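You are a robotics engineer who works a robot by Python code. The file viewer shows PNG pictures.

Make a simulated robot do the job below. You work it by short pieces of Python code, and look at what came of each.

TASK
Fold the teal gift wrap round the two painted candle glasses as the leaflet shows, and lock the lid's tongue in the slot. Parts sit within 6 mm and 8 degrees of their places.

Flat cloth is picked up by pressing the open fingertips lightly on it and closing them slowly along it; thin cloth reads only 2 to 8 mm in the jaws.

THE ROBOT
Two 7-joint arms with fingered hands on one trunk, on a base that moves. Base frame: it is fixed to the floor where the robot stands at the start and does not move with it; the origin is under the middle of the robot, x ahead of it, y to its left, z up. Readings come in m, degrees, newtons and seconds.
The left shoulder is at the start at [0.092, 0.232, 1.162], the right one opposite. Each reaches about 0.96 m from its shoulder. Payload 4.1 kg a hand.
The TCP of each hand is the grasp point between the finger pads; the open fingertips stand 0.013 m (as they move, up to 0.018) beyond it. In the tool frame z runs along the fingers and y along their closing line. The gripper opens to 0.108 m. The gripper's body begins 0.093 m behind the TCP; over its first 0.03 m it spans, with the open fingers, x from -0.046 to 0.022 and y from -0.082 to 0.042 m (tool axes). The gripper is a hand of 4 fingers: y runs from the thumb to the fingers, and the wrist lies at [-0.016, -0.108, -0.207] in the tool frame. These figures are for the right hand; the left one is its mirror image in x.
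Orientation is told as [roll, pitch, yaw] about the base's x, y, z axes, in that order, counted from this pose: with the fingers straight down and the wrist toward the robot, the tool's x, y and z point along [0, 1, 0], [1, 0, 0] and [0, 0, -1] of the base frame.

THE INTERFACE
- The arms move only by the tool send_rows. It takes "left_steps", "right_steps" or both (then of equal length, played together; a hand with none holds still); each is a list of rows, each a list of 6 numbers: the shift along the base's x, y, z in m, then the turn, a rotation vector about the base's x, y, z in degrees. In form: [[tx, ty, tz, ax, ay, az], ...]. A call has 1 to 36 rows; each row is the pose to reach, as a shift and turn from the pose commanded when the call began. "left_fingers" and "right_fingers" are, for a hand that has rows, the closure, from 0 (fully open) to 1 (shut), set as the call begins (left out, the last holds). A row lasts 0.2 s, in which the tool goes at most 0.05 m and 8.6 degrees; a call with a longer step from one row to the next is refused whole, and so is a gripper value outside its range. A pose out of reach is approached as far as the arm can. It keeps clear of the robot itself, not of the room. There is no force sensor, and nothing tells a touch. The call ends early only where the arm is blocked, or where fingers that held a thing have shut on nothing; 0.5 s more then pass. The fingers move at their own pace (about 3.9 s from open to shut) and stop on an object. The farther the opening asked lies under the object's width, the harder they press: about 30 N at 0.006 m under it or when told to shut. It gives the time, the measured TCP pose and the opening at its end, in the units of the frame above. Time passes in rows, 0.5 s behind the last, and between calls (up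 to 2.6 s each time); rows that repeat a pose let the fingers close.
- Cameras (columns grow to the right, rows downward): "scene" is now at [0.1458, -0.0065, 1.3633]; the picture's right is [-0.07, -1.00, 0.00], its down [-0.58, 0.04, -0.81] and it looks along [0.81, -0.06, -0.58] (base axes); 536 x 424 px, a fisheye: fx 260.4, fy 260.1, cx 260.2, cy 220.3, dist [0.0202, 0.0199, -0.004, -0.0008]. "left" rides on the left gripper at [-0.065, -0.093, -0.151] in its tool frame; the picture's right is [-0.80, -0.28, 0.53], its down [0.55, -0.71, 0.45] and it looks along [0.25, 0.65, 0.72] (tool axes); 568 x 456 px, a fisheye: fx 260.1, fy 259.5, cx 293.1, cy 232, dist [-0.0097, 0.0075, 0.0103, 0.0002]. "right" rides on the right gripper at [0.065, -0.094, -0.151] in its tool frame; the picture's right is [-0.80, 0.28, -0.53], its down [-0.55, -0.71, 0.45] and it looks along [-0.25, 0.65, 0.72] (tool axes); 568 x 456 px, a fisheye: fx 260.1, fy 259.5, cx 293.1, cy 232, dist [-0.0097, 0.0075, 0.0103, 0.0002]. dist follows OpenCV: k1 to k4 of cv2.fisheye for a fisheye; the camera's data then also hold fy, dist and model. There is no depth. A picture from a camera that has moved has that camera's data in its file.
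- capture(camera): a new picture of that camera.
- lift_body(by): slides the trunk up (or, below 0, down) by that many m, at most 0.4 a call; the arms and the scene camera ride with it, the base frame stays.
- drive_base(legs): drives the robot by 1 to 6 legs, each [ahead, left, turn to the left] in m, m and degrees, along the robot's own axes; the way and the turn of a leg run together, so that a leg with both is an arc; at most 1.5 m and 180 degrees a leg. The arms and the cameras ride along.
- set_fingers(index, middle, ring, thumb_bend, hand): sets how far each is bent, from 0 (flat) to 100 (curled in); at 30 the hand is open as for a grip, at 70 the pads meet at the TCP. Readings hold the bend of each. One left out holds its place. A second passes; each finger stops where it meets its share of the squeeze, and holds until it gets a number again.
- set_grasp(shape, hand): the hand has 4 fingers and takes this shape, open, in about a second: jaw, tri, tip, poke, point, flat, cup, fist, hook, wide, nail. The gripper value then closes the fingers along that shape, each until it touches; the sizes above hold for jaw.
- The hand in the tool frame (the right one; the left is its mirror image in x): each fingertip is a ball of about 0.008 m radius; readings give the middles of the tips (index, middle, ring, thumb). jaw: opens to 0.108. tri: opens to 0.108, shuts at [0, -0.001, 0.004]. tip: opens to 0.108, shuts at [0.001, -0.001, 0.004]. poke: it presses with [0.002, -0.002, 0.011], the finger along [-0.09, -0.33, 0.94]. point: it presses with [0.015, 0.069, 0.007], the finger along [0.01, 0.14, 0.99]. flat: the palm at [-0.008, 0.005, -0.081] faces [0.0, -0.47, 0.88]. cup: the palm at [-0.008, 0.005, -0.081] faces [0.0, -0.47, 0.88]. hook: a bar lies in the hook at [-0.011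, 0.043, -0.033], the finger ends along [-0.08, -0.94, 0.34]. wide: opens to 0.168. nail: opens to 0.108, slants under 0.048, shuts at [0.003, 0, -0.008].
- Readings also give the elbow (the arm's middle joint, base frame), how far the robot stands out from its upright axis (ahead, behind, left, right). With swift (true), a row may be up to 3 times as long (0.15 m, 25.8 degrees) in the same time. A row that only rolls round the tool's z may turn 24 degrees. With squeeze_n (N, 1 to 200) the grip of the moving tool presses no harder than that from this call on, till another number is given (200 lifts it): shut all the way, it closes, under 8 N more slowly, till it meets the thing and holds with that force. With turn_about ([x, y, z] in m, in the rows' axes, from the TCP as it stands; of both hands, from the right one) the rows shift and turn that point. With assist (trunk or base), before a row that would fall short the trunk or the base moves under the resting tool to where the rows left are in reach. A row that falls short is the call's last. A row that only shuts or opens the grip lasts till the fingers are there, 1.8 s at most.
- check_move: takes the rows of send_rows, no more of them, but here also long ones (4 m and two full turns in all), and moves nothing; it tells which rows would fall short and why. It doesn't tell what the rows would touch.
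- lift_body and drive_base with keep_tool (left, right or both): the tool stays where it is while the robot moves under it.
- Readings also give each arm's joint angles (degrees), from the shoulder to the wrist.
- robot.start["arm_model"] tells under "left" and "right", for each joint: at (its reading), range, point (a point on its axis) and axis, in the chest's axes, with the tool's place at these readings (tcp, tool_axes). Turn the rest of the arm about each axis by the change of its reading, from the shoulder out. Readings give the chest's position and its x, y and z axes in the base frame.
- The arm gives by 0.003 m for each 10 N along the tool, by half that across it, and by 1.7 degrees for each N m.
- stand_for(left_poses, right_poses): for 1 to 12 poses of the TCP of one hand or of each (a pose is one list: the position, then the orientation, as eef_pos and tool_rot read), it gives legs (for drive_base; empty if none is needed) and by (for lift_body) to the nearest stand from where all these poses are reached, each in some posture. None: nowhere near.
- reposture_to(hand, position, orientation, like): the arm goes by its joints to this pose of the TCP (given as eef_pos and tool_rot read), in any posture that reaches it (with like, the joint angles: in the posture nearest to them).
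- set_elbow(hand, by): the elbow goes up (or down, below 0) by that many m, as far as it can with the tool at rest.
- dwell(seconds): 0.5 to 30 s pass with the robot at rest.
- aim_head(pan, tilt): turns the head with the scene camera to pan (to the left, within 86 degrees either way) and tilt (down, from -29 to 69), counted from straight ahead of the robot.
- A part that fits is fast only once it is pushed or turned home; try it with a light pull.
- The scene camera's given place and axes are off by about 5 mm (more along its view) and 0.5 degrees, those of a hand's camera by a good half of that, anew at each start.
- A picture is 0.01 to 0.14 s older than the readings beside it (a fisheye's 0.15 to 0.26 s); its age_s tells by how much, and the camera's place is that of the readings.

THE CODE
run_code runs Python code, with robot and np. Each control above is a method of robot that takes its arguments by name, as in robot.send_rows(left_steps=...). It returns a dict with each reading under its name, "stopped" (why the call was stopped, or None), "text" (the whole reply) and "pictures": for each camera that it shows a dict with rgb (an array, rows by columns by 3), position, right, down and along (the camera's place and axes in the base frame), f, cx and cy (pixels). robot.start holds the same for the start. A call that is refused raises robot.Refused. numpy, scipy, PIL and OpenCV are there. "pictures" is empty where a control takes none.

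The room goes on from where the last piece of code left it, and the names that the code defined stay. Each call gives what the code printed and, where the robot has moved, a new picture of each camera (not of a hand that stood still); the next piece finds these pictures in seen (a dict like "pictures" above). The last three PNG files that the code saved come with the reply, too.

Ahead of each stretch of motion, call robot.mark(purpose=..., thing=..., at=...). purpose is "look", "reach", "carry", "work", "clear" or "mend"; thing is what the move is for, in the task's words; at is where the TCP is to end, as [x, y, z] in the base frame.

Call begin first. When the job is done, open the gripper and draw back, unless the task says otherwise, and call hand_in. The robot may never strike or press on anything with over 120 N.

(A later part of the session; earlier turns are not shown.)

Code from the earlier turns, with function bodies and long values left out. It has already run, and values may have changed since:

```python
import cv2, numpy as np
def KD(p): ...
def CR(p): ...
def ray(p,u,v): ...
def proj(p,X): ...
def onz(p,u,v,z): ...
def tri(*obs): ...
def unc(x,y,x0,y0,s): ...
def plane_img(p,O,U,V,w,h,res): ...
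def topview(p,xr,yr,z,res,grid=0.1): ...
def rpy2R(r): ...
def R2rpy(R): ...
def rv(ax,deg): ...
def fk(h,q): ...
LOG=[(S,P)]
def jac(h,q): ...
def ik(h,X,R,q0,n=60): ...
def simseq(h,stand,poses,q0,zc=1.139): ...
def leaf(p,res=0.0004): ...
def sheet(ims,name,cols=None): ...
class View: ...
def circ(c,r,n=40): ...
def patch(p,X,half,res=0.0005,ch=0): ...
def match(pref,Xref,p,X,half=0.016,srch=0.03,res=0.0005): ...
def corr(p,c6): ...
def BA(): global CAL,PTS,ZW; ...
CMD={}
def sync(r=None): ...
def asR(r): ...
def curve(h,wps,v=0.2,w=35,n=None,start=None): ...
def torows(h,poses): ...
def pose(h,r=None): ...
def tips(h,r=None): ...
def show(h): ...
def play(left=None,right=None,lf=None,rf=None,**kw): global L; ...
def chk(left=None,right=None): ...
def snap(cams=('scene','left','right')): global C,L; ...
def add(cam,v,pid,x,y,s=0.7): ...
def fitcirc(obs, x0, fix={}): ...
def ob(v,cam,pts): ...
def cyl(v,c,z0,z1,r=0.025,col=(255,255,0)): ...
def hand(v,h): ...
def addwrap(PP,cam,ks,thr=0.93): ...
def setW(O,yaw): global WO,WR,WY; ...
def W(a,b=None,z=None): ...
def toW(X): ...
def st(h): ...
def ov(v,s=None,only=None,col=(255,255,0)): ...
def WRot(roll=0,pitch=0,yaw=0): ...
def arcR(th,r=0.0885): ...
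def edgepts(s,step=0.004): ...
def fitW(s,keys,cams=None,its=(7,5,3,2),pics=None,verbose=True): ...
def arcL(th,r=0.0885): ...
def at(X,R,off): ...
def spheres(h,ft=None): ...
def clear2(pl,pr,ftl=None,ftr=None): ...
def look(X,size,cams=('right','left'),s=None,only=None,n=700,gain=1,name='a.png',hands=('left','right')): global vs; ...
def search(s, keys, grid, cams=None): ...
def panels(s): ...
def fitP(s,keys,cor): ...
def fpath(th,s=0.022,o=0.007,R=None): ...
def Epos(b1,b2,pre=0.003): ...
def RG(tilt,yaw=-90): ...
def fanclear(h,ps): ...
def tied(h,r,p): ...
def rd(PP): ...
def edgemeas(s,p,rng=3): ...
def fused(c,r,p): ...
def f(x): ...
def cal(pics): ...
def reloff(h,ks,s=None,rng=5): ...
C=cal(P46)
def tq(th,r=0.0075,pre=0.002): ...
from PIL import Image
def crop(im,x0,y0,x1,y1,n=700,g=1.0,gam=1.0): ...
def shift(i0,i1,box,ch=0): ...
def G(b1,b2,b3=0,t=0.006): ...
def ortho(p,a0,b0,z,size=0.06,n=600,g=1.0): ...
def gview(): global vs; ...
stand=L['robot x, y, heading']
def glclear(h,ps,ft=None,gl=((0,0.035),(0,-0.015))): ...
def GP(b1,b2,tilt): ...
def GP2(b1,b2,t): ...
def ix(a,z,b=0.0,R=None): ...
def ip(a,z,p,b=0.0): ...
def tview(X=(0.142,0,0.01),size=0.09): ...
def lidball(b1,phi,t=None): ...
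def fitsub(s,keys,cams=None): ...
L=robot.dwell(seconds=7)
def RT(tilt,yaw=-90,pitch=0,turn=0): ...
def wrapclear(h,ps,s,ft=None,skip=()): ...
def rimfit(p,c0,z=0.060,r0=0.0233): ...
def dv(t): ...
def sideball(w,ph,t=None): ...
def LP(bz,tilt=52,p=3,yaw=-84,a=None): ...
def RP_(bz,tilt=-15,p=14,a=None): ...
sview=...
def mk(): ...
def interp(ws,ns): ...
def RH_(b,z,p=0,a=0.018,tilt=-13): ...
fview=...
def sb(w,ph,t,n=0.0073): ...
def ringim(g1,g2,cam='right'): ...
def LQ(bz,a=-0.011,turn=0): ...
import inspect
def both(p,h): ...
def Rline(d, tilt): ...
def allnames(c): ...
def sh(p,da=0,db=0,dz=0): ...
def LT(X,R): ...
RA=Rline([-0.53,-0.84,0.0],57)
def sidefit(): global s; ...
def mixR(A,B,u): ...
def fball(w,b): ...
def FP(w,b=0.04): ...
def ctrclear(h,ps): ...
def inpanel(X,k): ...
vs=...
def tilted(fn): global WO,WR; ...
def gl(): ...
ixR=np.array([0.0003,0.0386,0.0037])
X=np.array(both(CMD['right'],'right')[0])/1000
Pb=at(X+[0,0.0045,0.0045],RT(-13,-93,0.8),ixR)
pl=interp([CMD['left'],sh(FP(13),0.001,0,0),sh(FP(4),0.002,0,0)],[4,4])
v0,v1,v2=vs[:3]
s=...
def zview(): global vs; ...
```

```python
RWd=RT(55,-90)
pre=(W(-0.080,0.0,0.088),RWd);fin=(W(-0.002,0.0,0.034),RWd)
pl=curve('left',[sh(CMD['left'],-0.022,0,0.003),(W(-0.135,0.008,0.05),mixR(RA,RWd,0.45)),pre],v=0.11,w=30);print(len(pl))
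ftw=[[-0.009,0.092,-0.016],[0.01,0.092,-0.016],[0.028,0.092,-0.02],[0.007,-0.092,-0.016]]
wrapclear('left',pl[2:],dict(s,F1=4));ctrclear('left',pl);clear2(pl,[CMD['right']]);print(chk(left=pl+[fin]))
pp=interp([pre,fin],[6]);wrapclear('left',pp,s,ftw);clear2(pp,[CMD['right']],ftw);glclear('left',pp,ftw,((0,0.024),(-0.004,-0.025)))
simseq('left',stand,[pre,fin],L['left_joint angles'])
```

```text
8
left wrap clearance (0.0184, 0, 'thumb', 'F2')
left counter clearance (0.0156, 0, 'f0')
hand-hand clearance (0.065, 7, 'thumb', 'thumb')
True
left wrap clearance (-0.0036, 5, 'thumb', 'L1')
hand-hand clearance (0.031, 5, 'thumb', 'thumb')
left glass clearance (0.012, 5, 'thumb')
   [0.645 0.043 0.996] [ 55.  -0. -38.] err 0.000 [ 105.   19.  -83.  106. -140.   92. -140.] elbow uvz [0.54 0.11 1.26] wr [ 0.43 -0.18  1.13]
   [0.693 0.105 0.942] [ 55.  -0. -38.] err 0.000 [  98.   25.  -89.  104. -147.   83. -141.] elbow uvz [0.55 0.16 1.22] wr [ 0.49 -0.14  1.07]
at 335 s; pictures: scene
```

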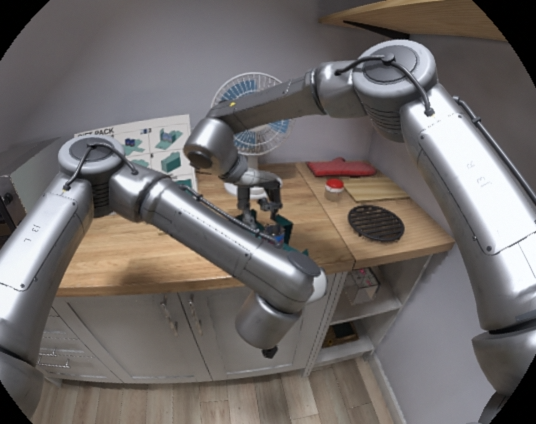

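```python
robot.mark(purpose='mend',thing="gift wrap's end walls",at=fin[0].tolist())
play(pl,None)
L=robot.set_grasp(shape='wide',hand='left');snap();st('left');st('right');print(L['left_width'],L['right_width'])
s=fitW(dict(s,F1=3),['x','y','yaw','R1','F1'],its=(3,2,2))
sview(0.3)
```

```text
left t 337.1 [0.6423 0.043  0.9919] [55.1, 0.2, -36.7] err mm [-2.3 -0.1 -4.1] w 0.035 bend [57.0, 93.0, 95.0, 57.0] q [103.4, 19.3, -82.2, 107.0, -140.4, 94.9, -140.5] elbow v,z 0.11 1.25 stopped None
left TCP w [-81.4   1.6  83.8] tips w [[-99.8, -88.7, 86.5], [-88.5, -86.1, 101.2], [-76.9, -79.8, 116.2], [-89.3, 90.5, 101.1]] tool [[-0.0089, 0.09, -0.018], [0.0097, 0.0875, -0.0171], [0.0286, 0.0814, -0.0161], [0.0103, -0.0891, -0.0149]]
right TCP w [10.2 -3.4 84.9] tips w [[9.1, -37.1, 81.6], [13.0, 1.3, 137.7], [-2.1, 3.4, 149.8], [6.2, 30.0, 82.1]] tool [[-0.0002, 0.0337, 0.0034], [-0.0093, -0.0048, -0.052], [-0.0268, -0.0068, -0.0604], [-0.0035, -0.0333, 0.0038]]
0.165 0.0505
{'x': 0.6934, 'y': 0.1063, 'yaw': 52.2, 'R1': 79.8, 'F1': 5.5} med res 0.44 {'base': 22, 'R1': 56, 'R2': 34, 'L1': 56, 'L2': 21, 'F1': 85, 'F2': 56, 'slot': 3, 'B1': 91, 'B2': 84, 'B3': 6}
at 338 s; pictures: scene, left, a.png
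```

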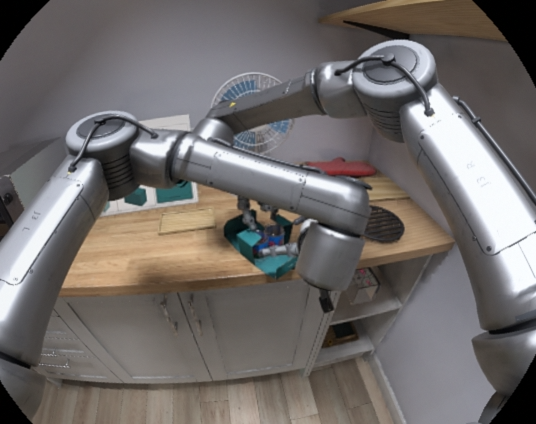

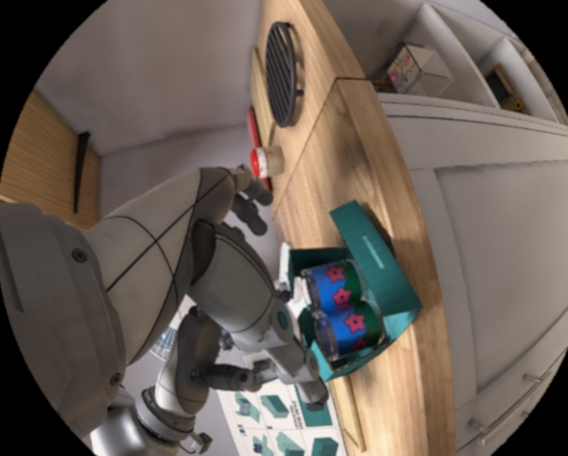

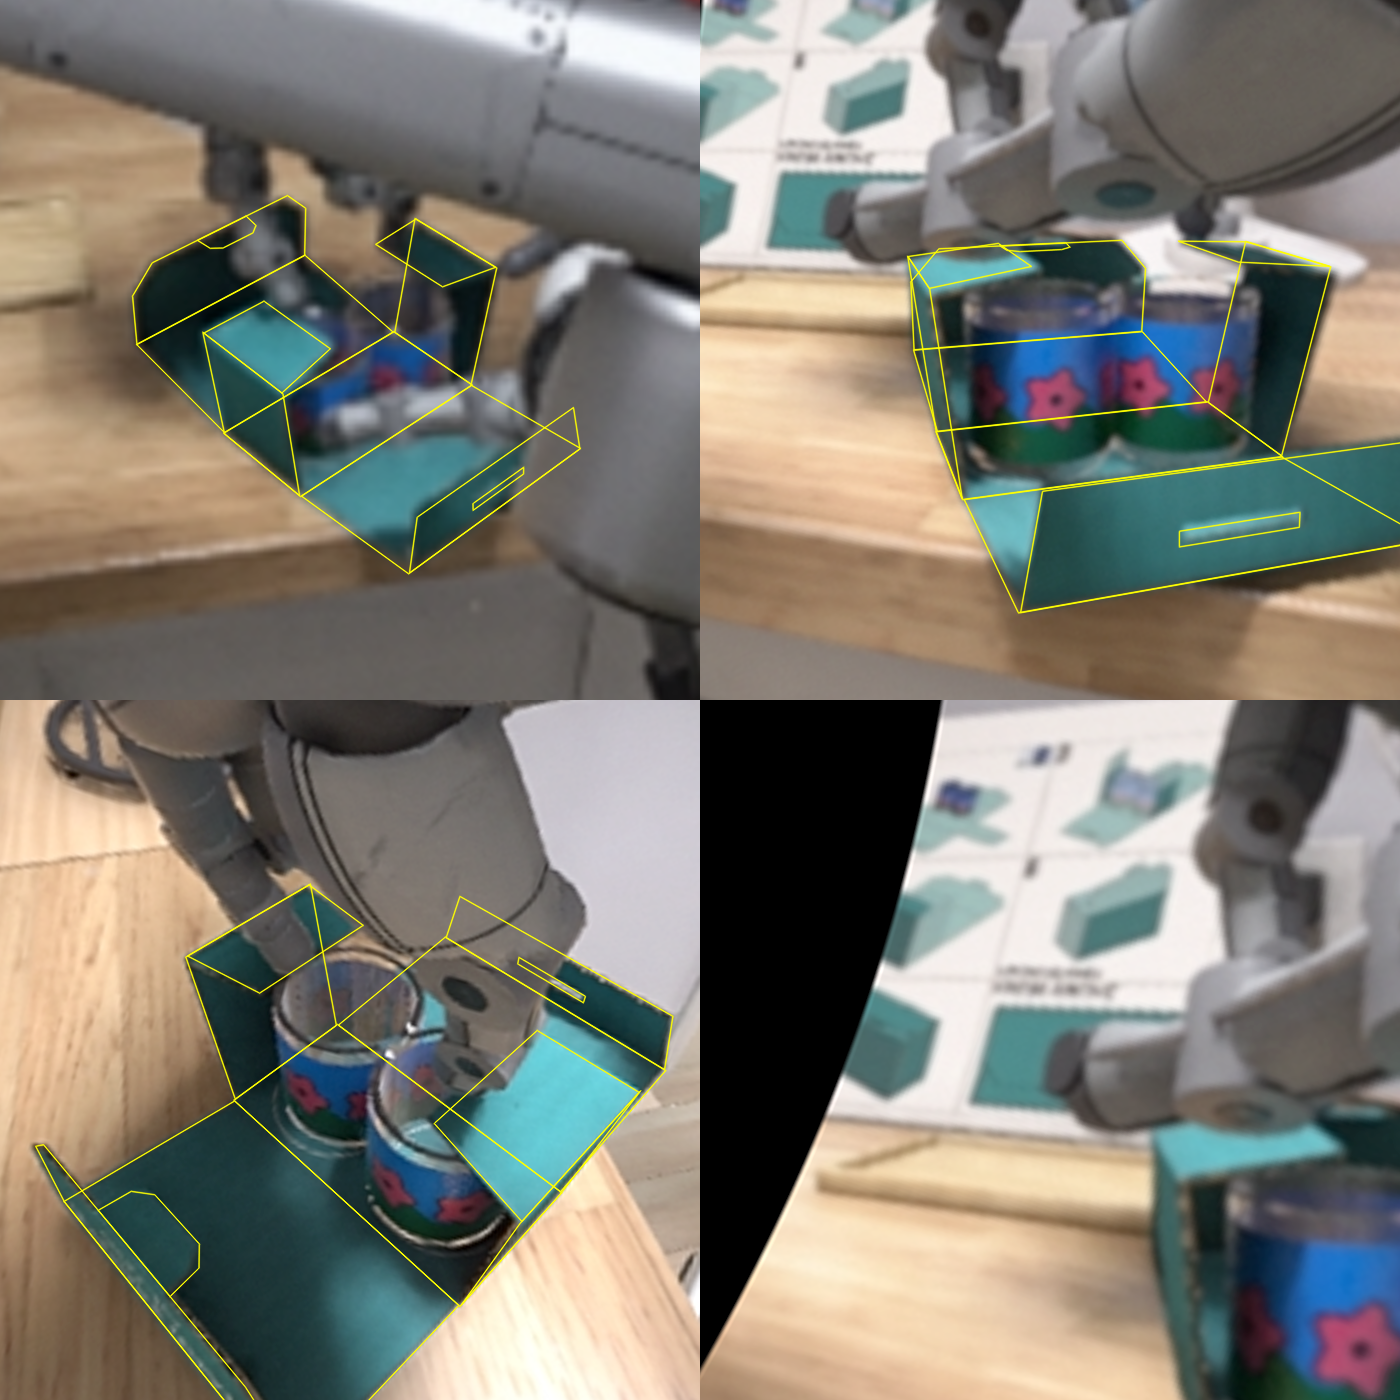

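```python
biasL=np.array([0.0015,-0.0015,0.004])
fin=at(np.array([-0.014,-0.0015,0.047])+biasL,RWd,[0.009,0,0.001])
pl=curve('left',[fin],v=0.065);print(len(pl))
robot.mark(purpose='mend',thing="gift wrap's end walls",at=fin[0].tolist())
play(pl,None,lf=0.09,squeeze_n=2);snap();st('left');st('right');print(L['left_width'],L['right_width'])
s=fitW(s,['x','y','yaw','R1','F1'],its=(3,2,2))
sview(0.26)
```

```text
7
left t 339.9 [0.6833 0.0888 0.9496] [55.2, 0.2, -36.9] err mm [-1.5 -1.1 -2.6] w 0.1513 bend [18.0, 19.0, 16.0, 0.0] q [99.2, 23.4, -87.3, 104.7, -145.7, 86.9, -141.3] elbow v,z 0.15 1.23 stopped None
left TCP w [-20.2  -2.5  41.6] tips w [[-33.8, -86.6, 41.6], [-22.4, -86.7, 55.5], [-15.5, -86.9, 71.9], [-25.6, 81.9, 56.4]] tool [[-0.0083, 0.0839, -0.0125], [0.0096, 0.0841, -0.011], [0.027, 0.0844, -0.0147], [0.0097, -0.0845, -0.0115]]
right TCP w [10.3 -3.2 85.1] tips w [[9.1, -36.9, 81.8], [13.0, 1.5, 137.9], [-2.1, 3.5, 150.0], [6.2, 30.1, 82.3]] tool [[-0.0002, 0.0337, 0.0034], [-0.0093, -0.0048, -0.052], [-0.0268, -0.0068, -0.0604], [-0.0035, -0.0333, 0.0038]]
0.1513 0.0504
{'x': 0.6936, 'y': 0.1058, 'yaw': 52.2, 'R1': 80.0, 'F1': 6.1} med res 0.39 {'base': 22, 'L1': 38, 'L2': 6, 'F1': 51, 'B1': 93, 'B2': 56, 'B3': 3, 'R1': 30, 'F2': 35, 'R2': 13}
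at 340 s; pictures: scene, left, a.png
```

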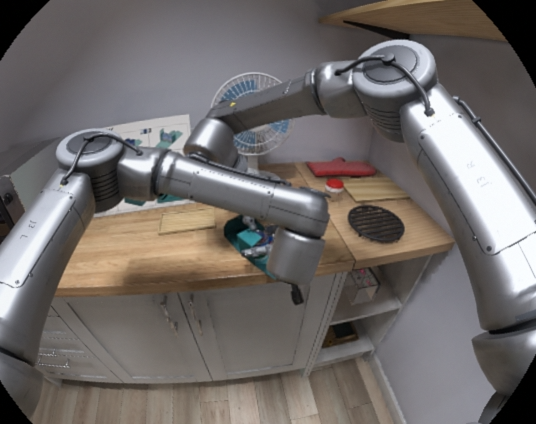

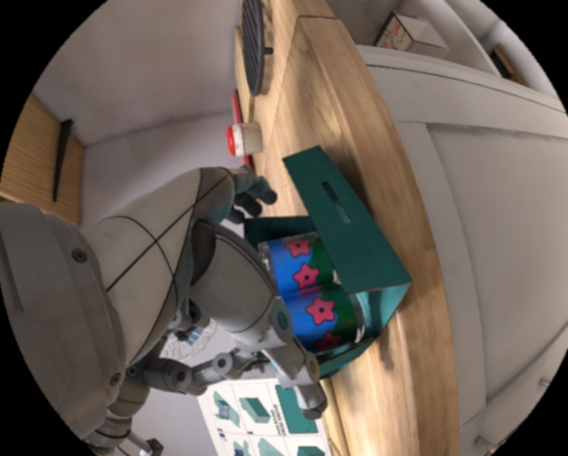

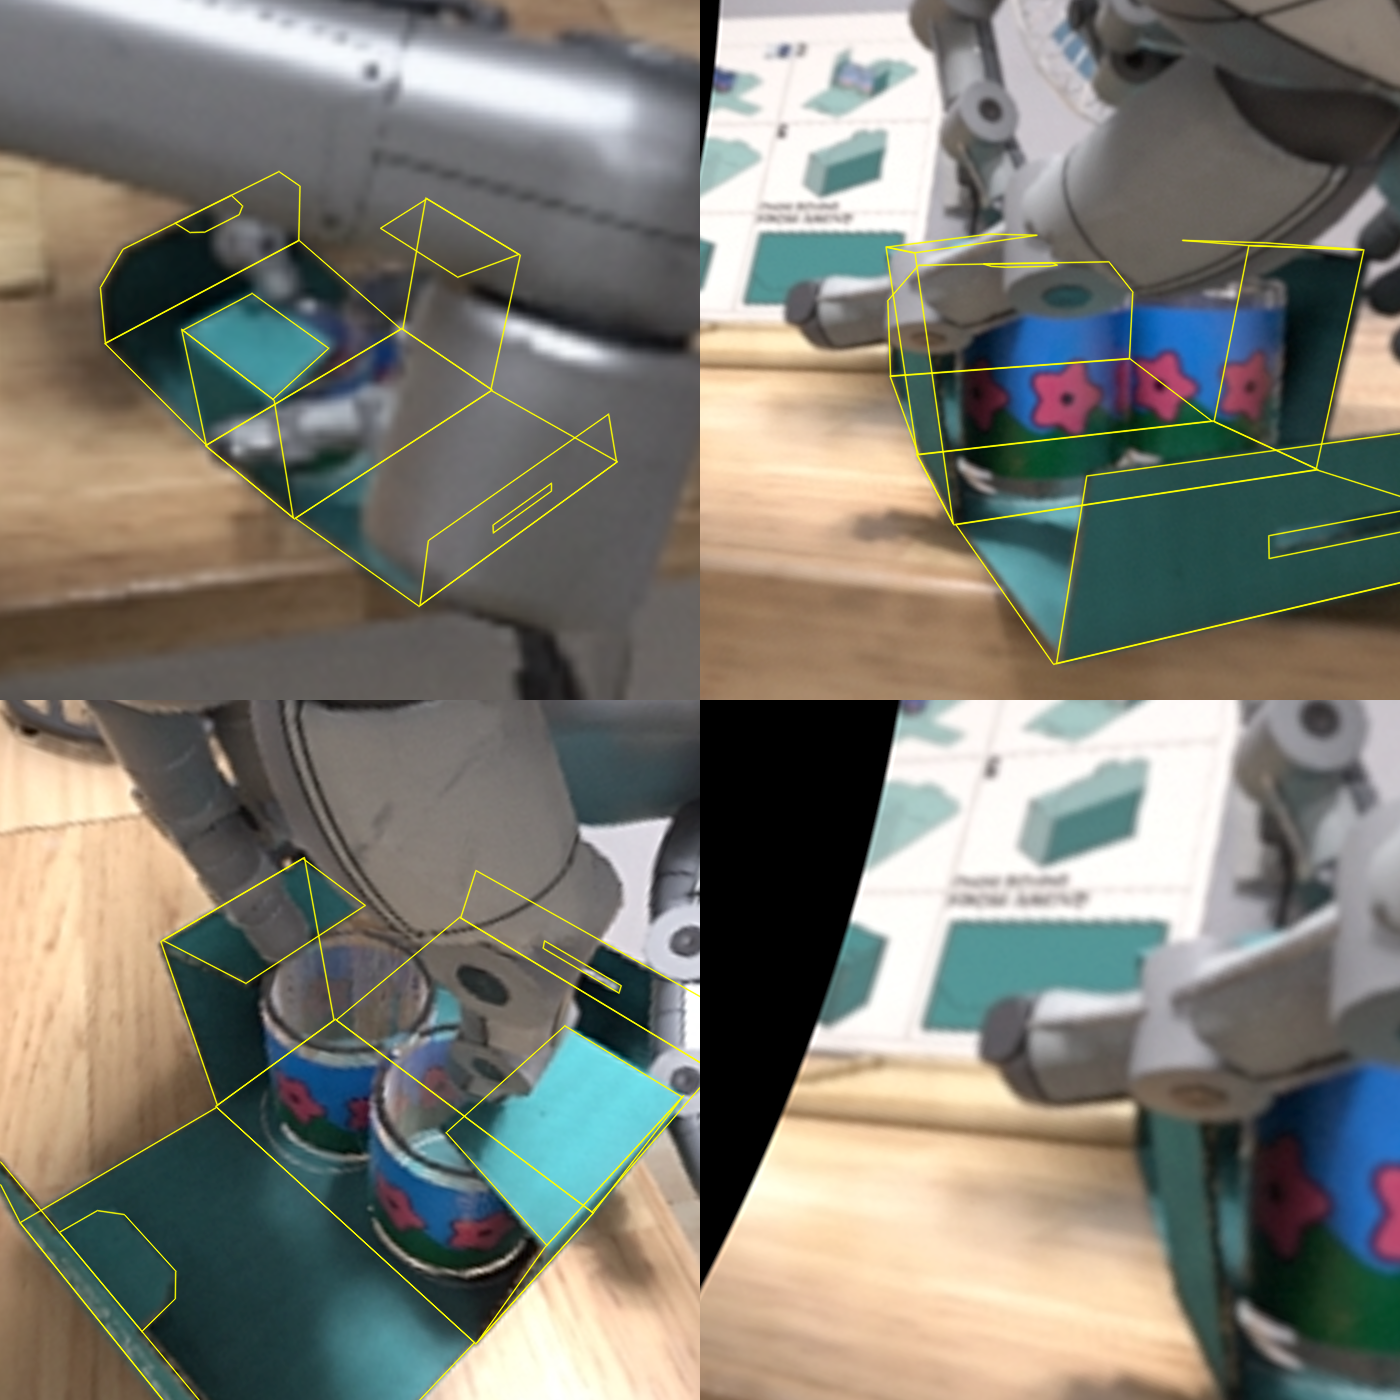

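```python
pl=interp([CMD['left'],sh(CMD['left'],0,0.002,0)],[8])
play(pl,None,lf=0.31,squeeze_n=3);snap();st('left');st('right');print(L['left_width'],L['right_width'])
s=fitW(dict(s,R1=88,R2=88,L1=90,L2=85),['x','y','yaw','R1','F1'],its=(5,3,2,2))
sview(0.26)
```

```text
left t 342.9 [0.6815 0.0902 0.9486] [55.2, 0.2, -36.9] err mm [-1.7 -0.9 -3.6] w 0.1352 bend [30.0, 28.0, 28.0, 0.0] q [99.2, 23.6, -87.3, 105.0, -145.6, 87.0, -141.1] elbow v,z 0.14 1.23 stopped None
left TCP w [-20.2  -0.2  40.6] tips w [[-23.0, -64.0, 33.1], [-13.1, -66.5, 47.3], [-4.8, -64.9, 63.1], [-23.6, 78.9, 53.5]] tool [[-0.0082, 0.0638, 0.001], [0.0091, 0.0664, 0.001], [0.0269, 0.0649, -0.0012], [0.0092, -0.0792, -0.0089]]
right TCP w [10.4 -3.3 85. ] tips w [[9.2, -36.9, 81.7], [13.1, 1.4, 137.8], [-2.0, 3.5, 149.9], [6.3, 30.1, 82.2]] tool [[-0.0002, 0.0337, 0.0034], [-0.0093, -0.0048, -0.052], [-0.0268, -0.0068, -0.0604], [-0.0035, -0.0333, 0.0038]]
0.1352 0.0504
{'x': 0.6935, 'y': 0.1066, 'yaw': 51.8, 'R1': 89.6, 'F1': 5.4} med res 0.40 {'base': 30, 'L1': 46, 'L2': 2, 'F1': 47, 'B1': 97, 'B2': 57, 'B3': 3, 'R1': 22, 'F2': 36, 'R2': 12}
at 343 s; pictures: scene, left, a.png
```

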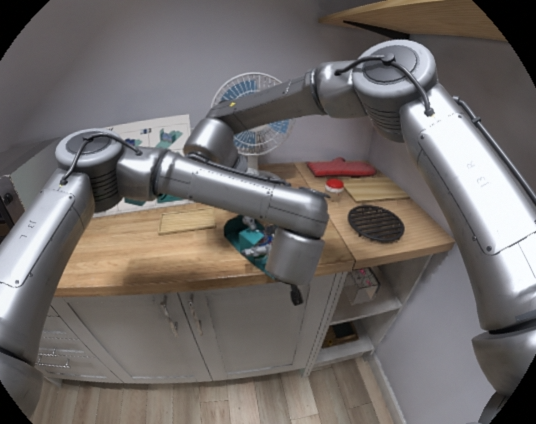

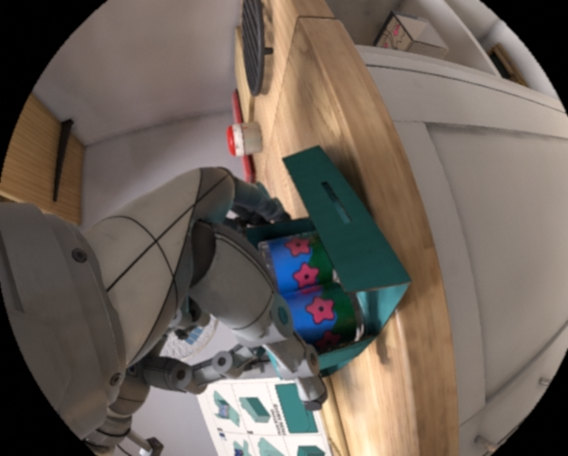

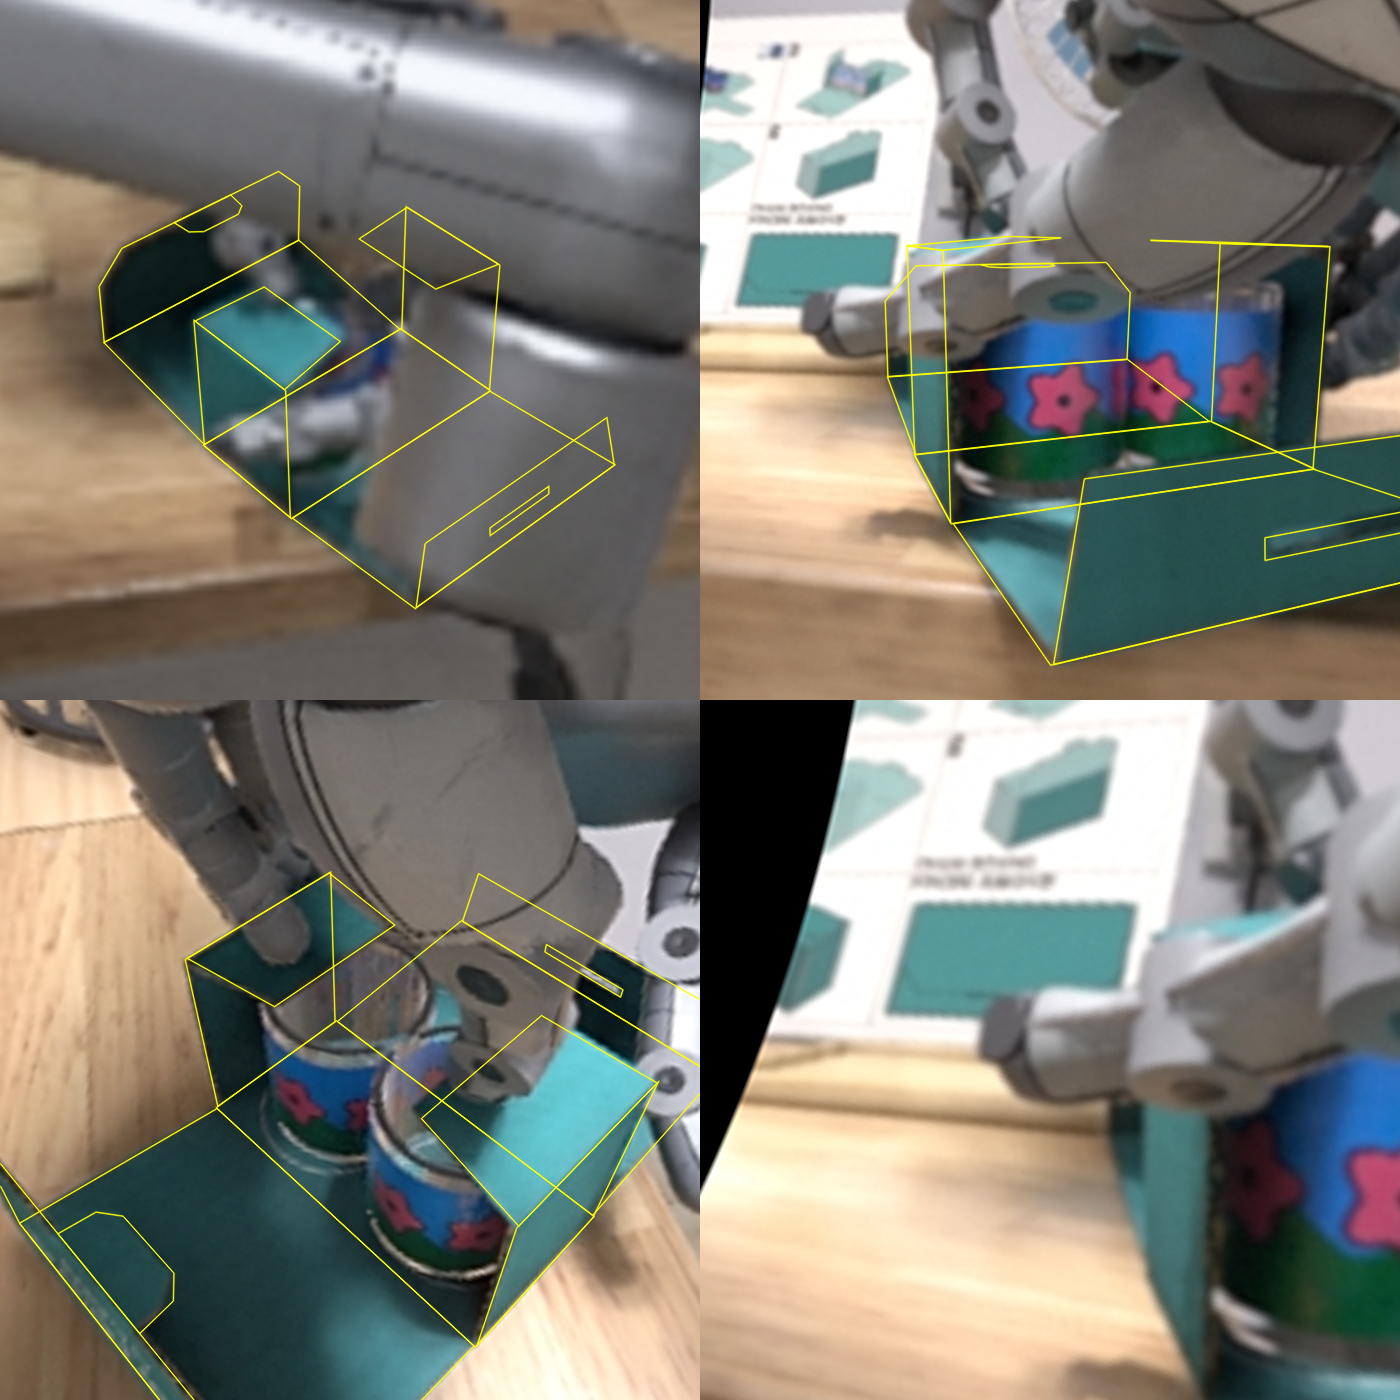

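```python
setW([s['x'],s['y'],0.908],s['yaw'])
ixR=np.array([-0.0002,0.0337,0.0034]);thR=np.array([-0.0035,-0.0333,0.0038]);print(both(CMD['right'],'right'));st('right')
RH=RT(-13,-93,-0.3)
Pa=at([0.0118,-0.036,0.082],RT(-13,-93,0.5),ixR);Pb=at([0.0118,-0.036,0.072],RH,ixR);print(both(Pb,'right'))
pr=interp([CMD['right'],Pa,Pb],[3,5]);clear2([CMD['left']],pr)
robot.mark(purpose='work',thing="gift wrap's end flaps",at=Pb[0].tolist())
play(None,pr);snap();st('left');st('right');print(L['left_width'],L['right_width'])
s=fitW(dict(s,R2=107,L2=107),['x','y','yaw','R1','F1'],its=(5,3,2,2))
fview(0.17)
```

```text
[[10.2, -35.1, 83.0], [6.7, 31.9, 83.5]]
right TCP w [10.4 -3.6 85. ] tips w [[9.4, -37.3, 81.7], [13.1, 1.1, 137.8], [-2.0, 3.1, 149.9], [6.1, 29.7, 82.2]] tool [[-0.0002, 0.0337, 0.0034], [-0.0093, -0.0048, -0.052], [-0.0268, -0.0068, -0.0604], [-0.0035, -0.0333, 0.0038]]
[[11.8, -36.0, 72.0], [11.8, 31.1, 71.2]]
hand-hand clearance (0.016, 7, 'f2', 'f0')
right t 344.0 [0.7051 0.1163 0.9917] [-12.8, -0.2, -41.4] err mm [ 0.9 -0.2  9. ] w 0.0506 bend [51.0, 94.0, 96.0, 52.0] q [116.6, 22.7, -113.7, 65.8, -78.3, 93.5, -72.5] elbow v,z -0.27 1.32 stopped stopped in row 5 (left hand): the held thing left the tool; the commanded pose is now the measured one
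!! resync right
left TCP w [-20.3  -0.6  40.6] tips w [[-22.3, -66.0, 32.6], [-11.2, -66.0, 48.1], [-5.5, -66.4, 63.6], [-19.0, 66.6, 49.0]] tool [[-0.0084, 0.0653, 0.0016], [0.0107, 0.0655, 0.0018], [0.0267, 0.066, -0.0023], [0.0083, -0.0672, -0.0023]]
right TCP w [14.9 -3.1 83.7] tips w [[12.0, -36.7, 80.5], [17.6, 1.7, 136.5], [2.5, 4.6, 148.5], [12.5, 30.3, 80.7]] tool [[-0.0002, 0.0337, 0.0034], [-0.0093, -0.0048, -0.052], [-0.0268, -0.0068, -0.0604], [-0.0035, -0.0333, 0.0038]]
0.1199 0.0506
{'x': 0.6932, 'y': 0.1066, 'yaw': 51.6, 'R1': 91.9, 'F1': 5.5} med res 0.40 {'base': 31, 'L1': 50, 'F1': 44, 'B1': 87, 'B2': 54, 'B3': 1, 'R1': 19, 'F2': 37, 'R2': 7}
at 344 s; pictures: scene, right, left, a.png
```

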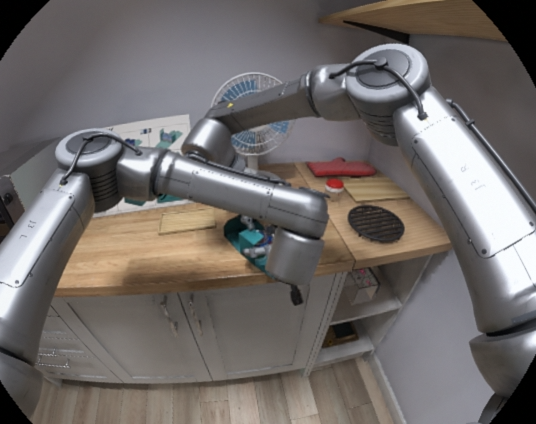

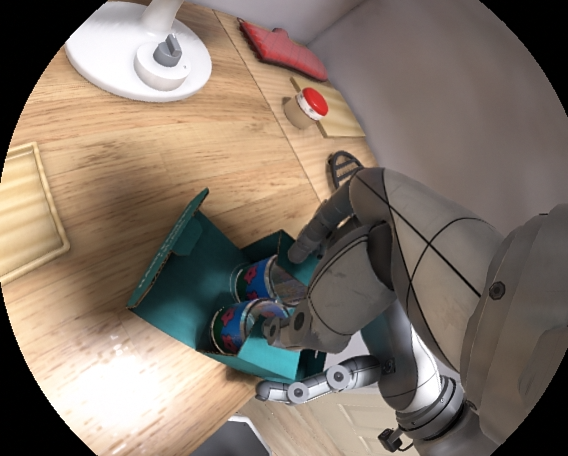

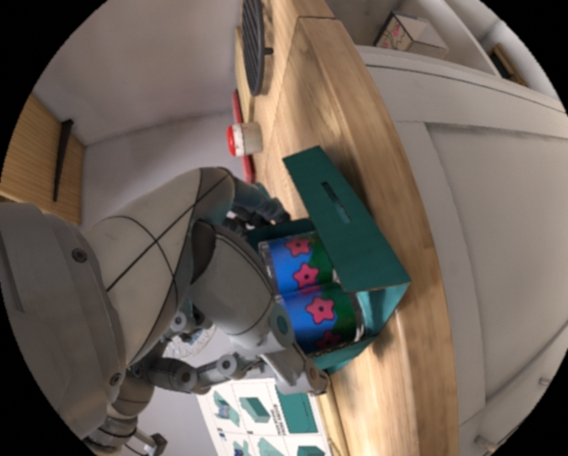

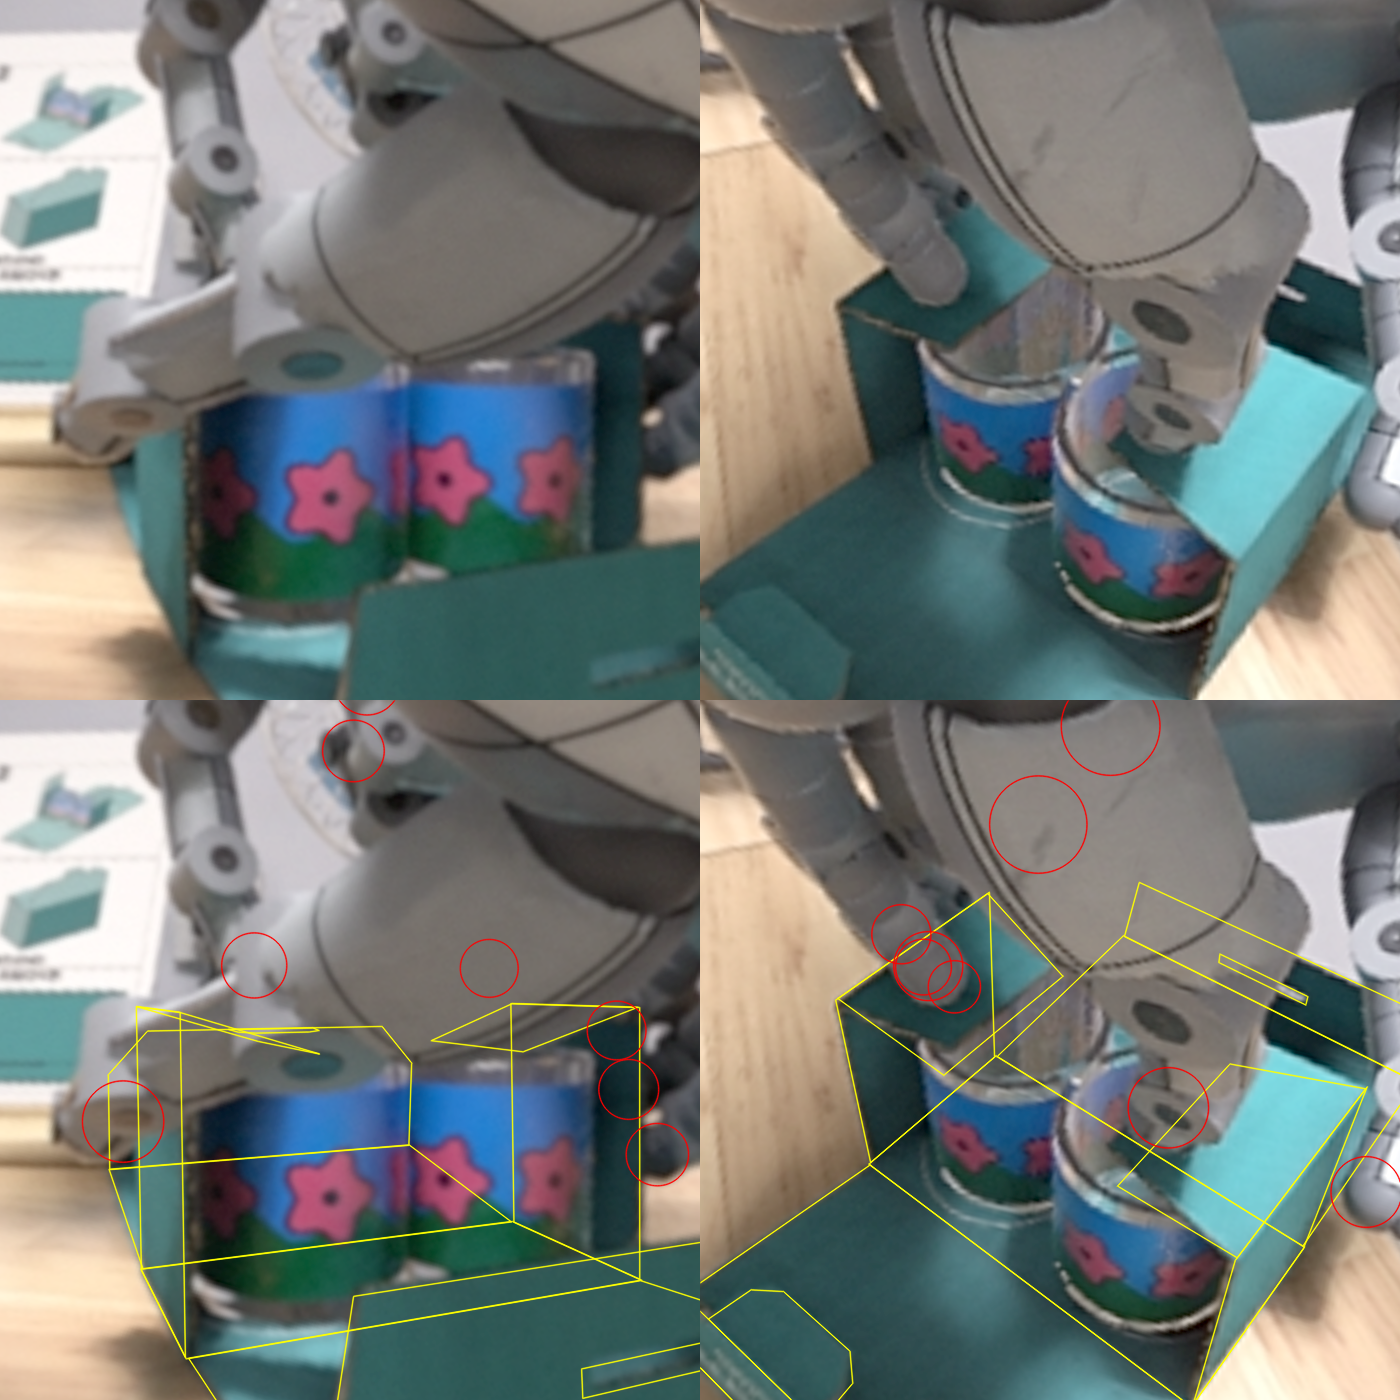

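```python
CMD['left']=pose('left');setW([s['x'],s['y'],0.908],s['yaw'])
RH=RT(-13,-93,-0.3);Pb=at([0.0115,-0.036,0.072],RH,ixR)
pr=interp([CMD['right'],Pb],[5])
play(None,pr);snap();st('left');st('right');print(L['left_width'],L['right_width'])
s=fitW(dict(s,R2=107,L2=107),['x','y','yaw','R1','F1'],its=(5,3,2,2))
fview(0.17)
```

```text
right t 345.3 [0.7019 0.1149 0.9843] [-13.3, -0.7, -41.3] err mm [-2.  -1.3  1.6] w 0.0506 bend [51.0, 94.0, 96.0, 52.0] q [116.1, 22.2, -114.0, 65.7, -78.6, 93.5, -72.1] elbow v,z -0.27 1.32 stopped None
left TCP w [-20.5  -0.6  41.1] tips w [[-22.8, -65.7, 32.0], [-11.2, -65.9, 48.6], [-5.5, -66.3, 64.1], [-17.8, 64.7, 48.1]] tool [[-0.0095, 0.065, 0.0018], [0.0107, 0.0655, 0.0018], [0.0267, 0.066, -0.0023], [0.0081, -0.0653, -0.0002]]
right TCP w [11.9 -1.6 76.3] tips w [[9.2, -35.3, 73.4], [15.1, 3.7, 129.0], [0.1, 6.6, 141.2], [9.3, 31.8, 73.0]] tool [[-0.0002, 0.0337, 0.0034], [-0.0093, -0.0048, -0.052], [-0.0268, -0.0068, -0.0604], [-0.0035, -0.0333, 0.0038]]
0.1165 0.0506
{'x': 0.6931, 'y': 0.1053, 'yaw': 51.6, 'R1': 91.5, 'F1': 5.9} med res 0.63 {'base': 37, 'R2': 4, 'L1': 45, 'F1': 43, 'B1': 88, 'B2': 52, 'B3': 1, 'R1': 19, 'F2': 37, 'L2': 4}
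at 345 s; pictures: scene, right, left, a.png
```

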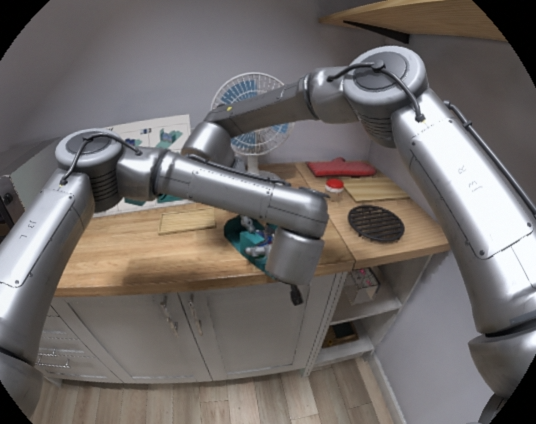

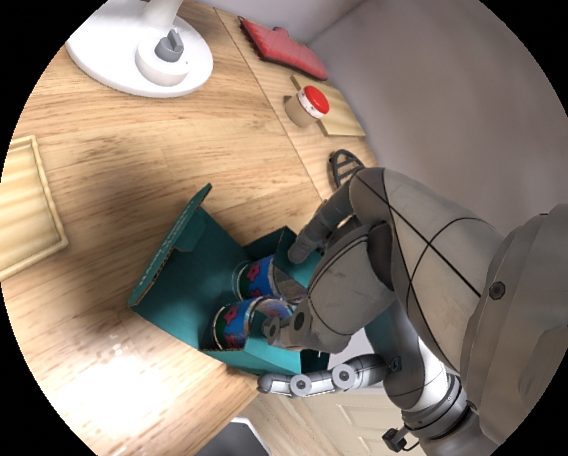

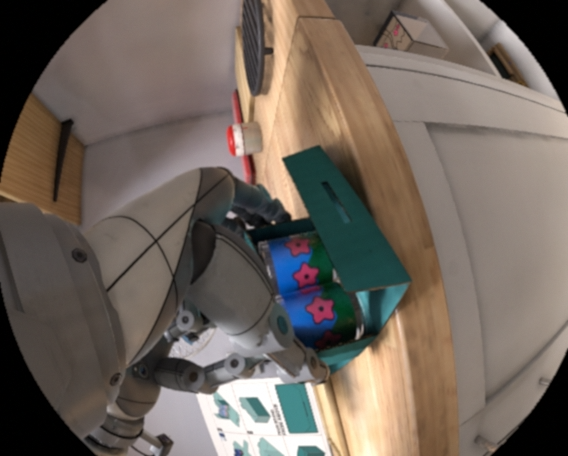

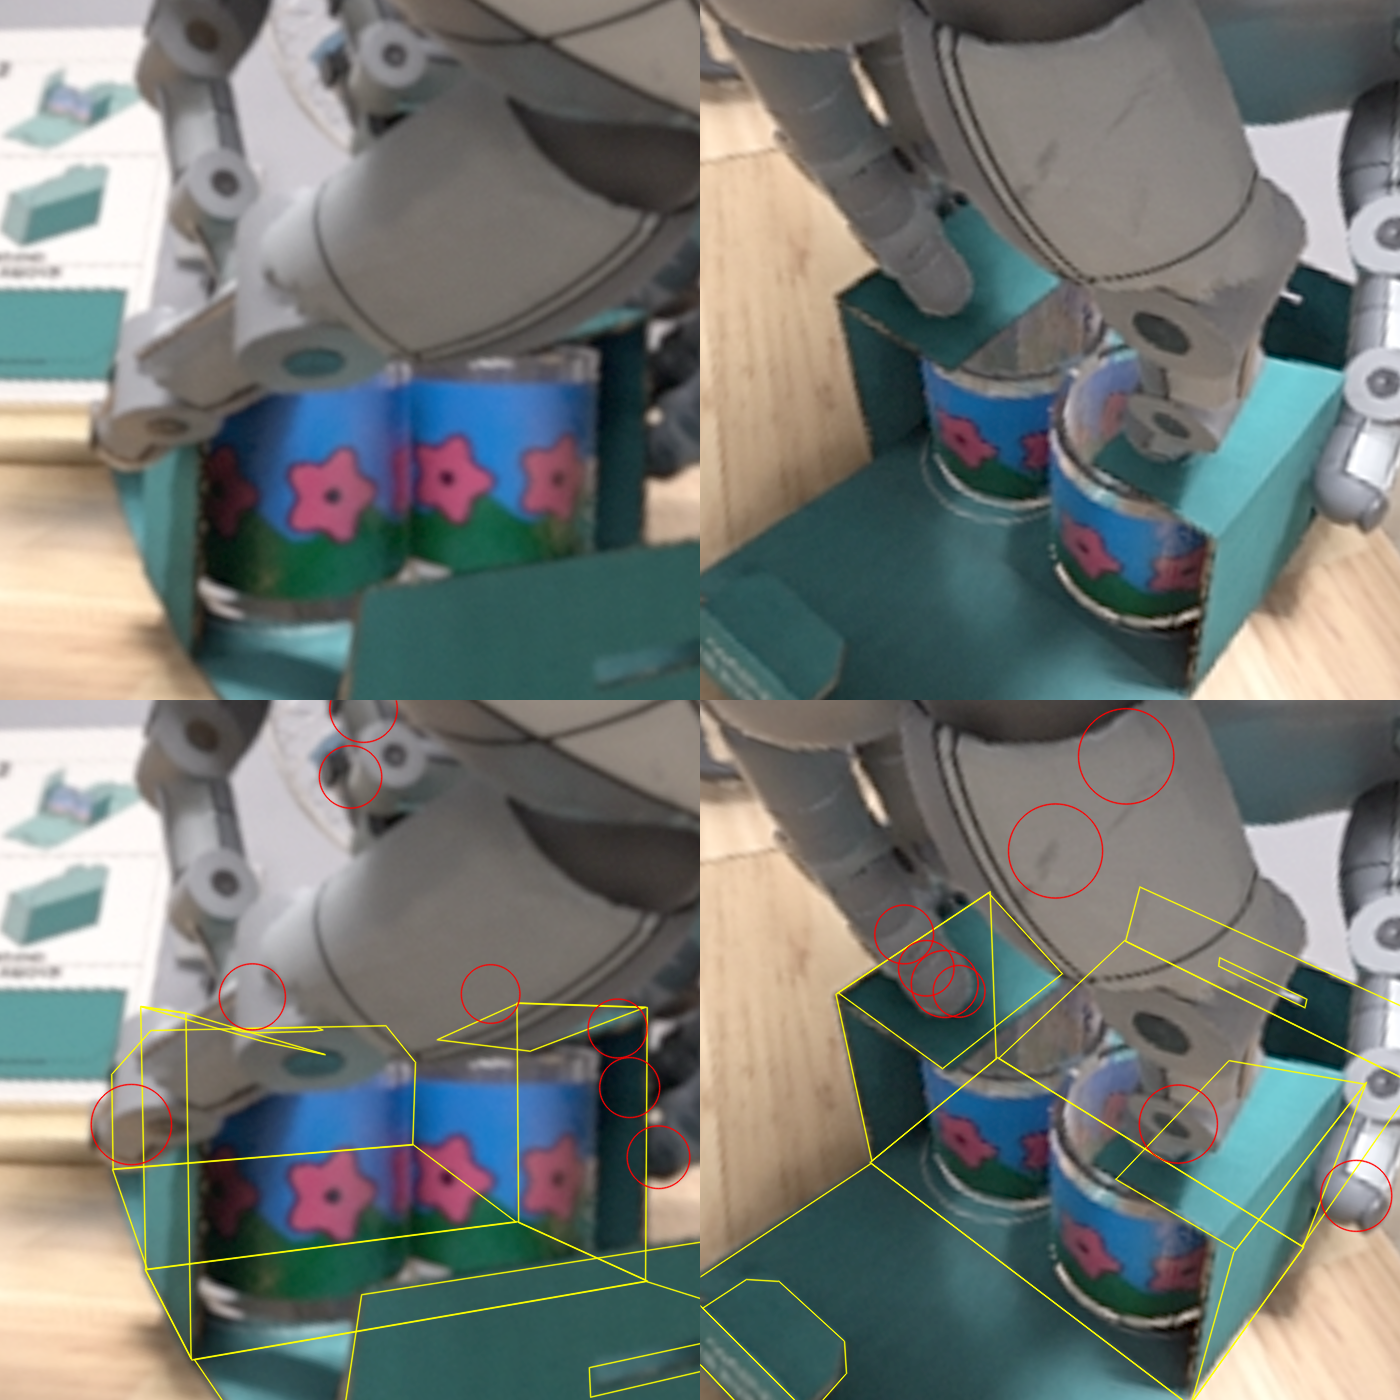

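```python
vr=vs[1]
s=fitP(s,['L1','L2','R1','R2'],[(vr,'L1',2,(507,538)),(vr,'L1',1,(643,372)),(vr,'L2',2,(392,476)),(vr,'R1',1,(136,296)),(vr,'R2',1,(248,372))])
rimfit(C['right'],(-0.004,-0.025));rimfit(C['right'],(0.001,0.024))
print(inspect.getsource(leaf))
zview()
for l,raw in LOG[-6:]:print(l['time_s'])
try:
    o=leaf(cal(LOG[-5][1])['left']);print(type(o))
    Image.fromarray(np.asarray(o)).save('b.png')
except Exception as e:print(e)
```

```text
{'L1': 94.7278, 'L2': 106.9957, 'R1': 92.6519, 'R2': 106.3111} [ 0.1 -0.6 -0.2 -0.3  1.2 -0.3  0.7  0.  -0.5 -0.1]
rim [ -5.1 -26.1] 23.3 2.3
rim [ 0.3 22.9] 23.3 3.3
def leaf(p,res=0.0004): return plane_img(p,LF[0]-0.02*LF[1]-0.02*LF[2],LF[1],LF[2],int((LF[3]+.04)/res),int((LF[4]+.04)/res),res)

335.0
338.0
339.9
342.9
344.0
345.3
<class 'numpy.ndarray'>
at 345 s; pictures: a.png, b.png
```

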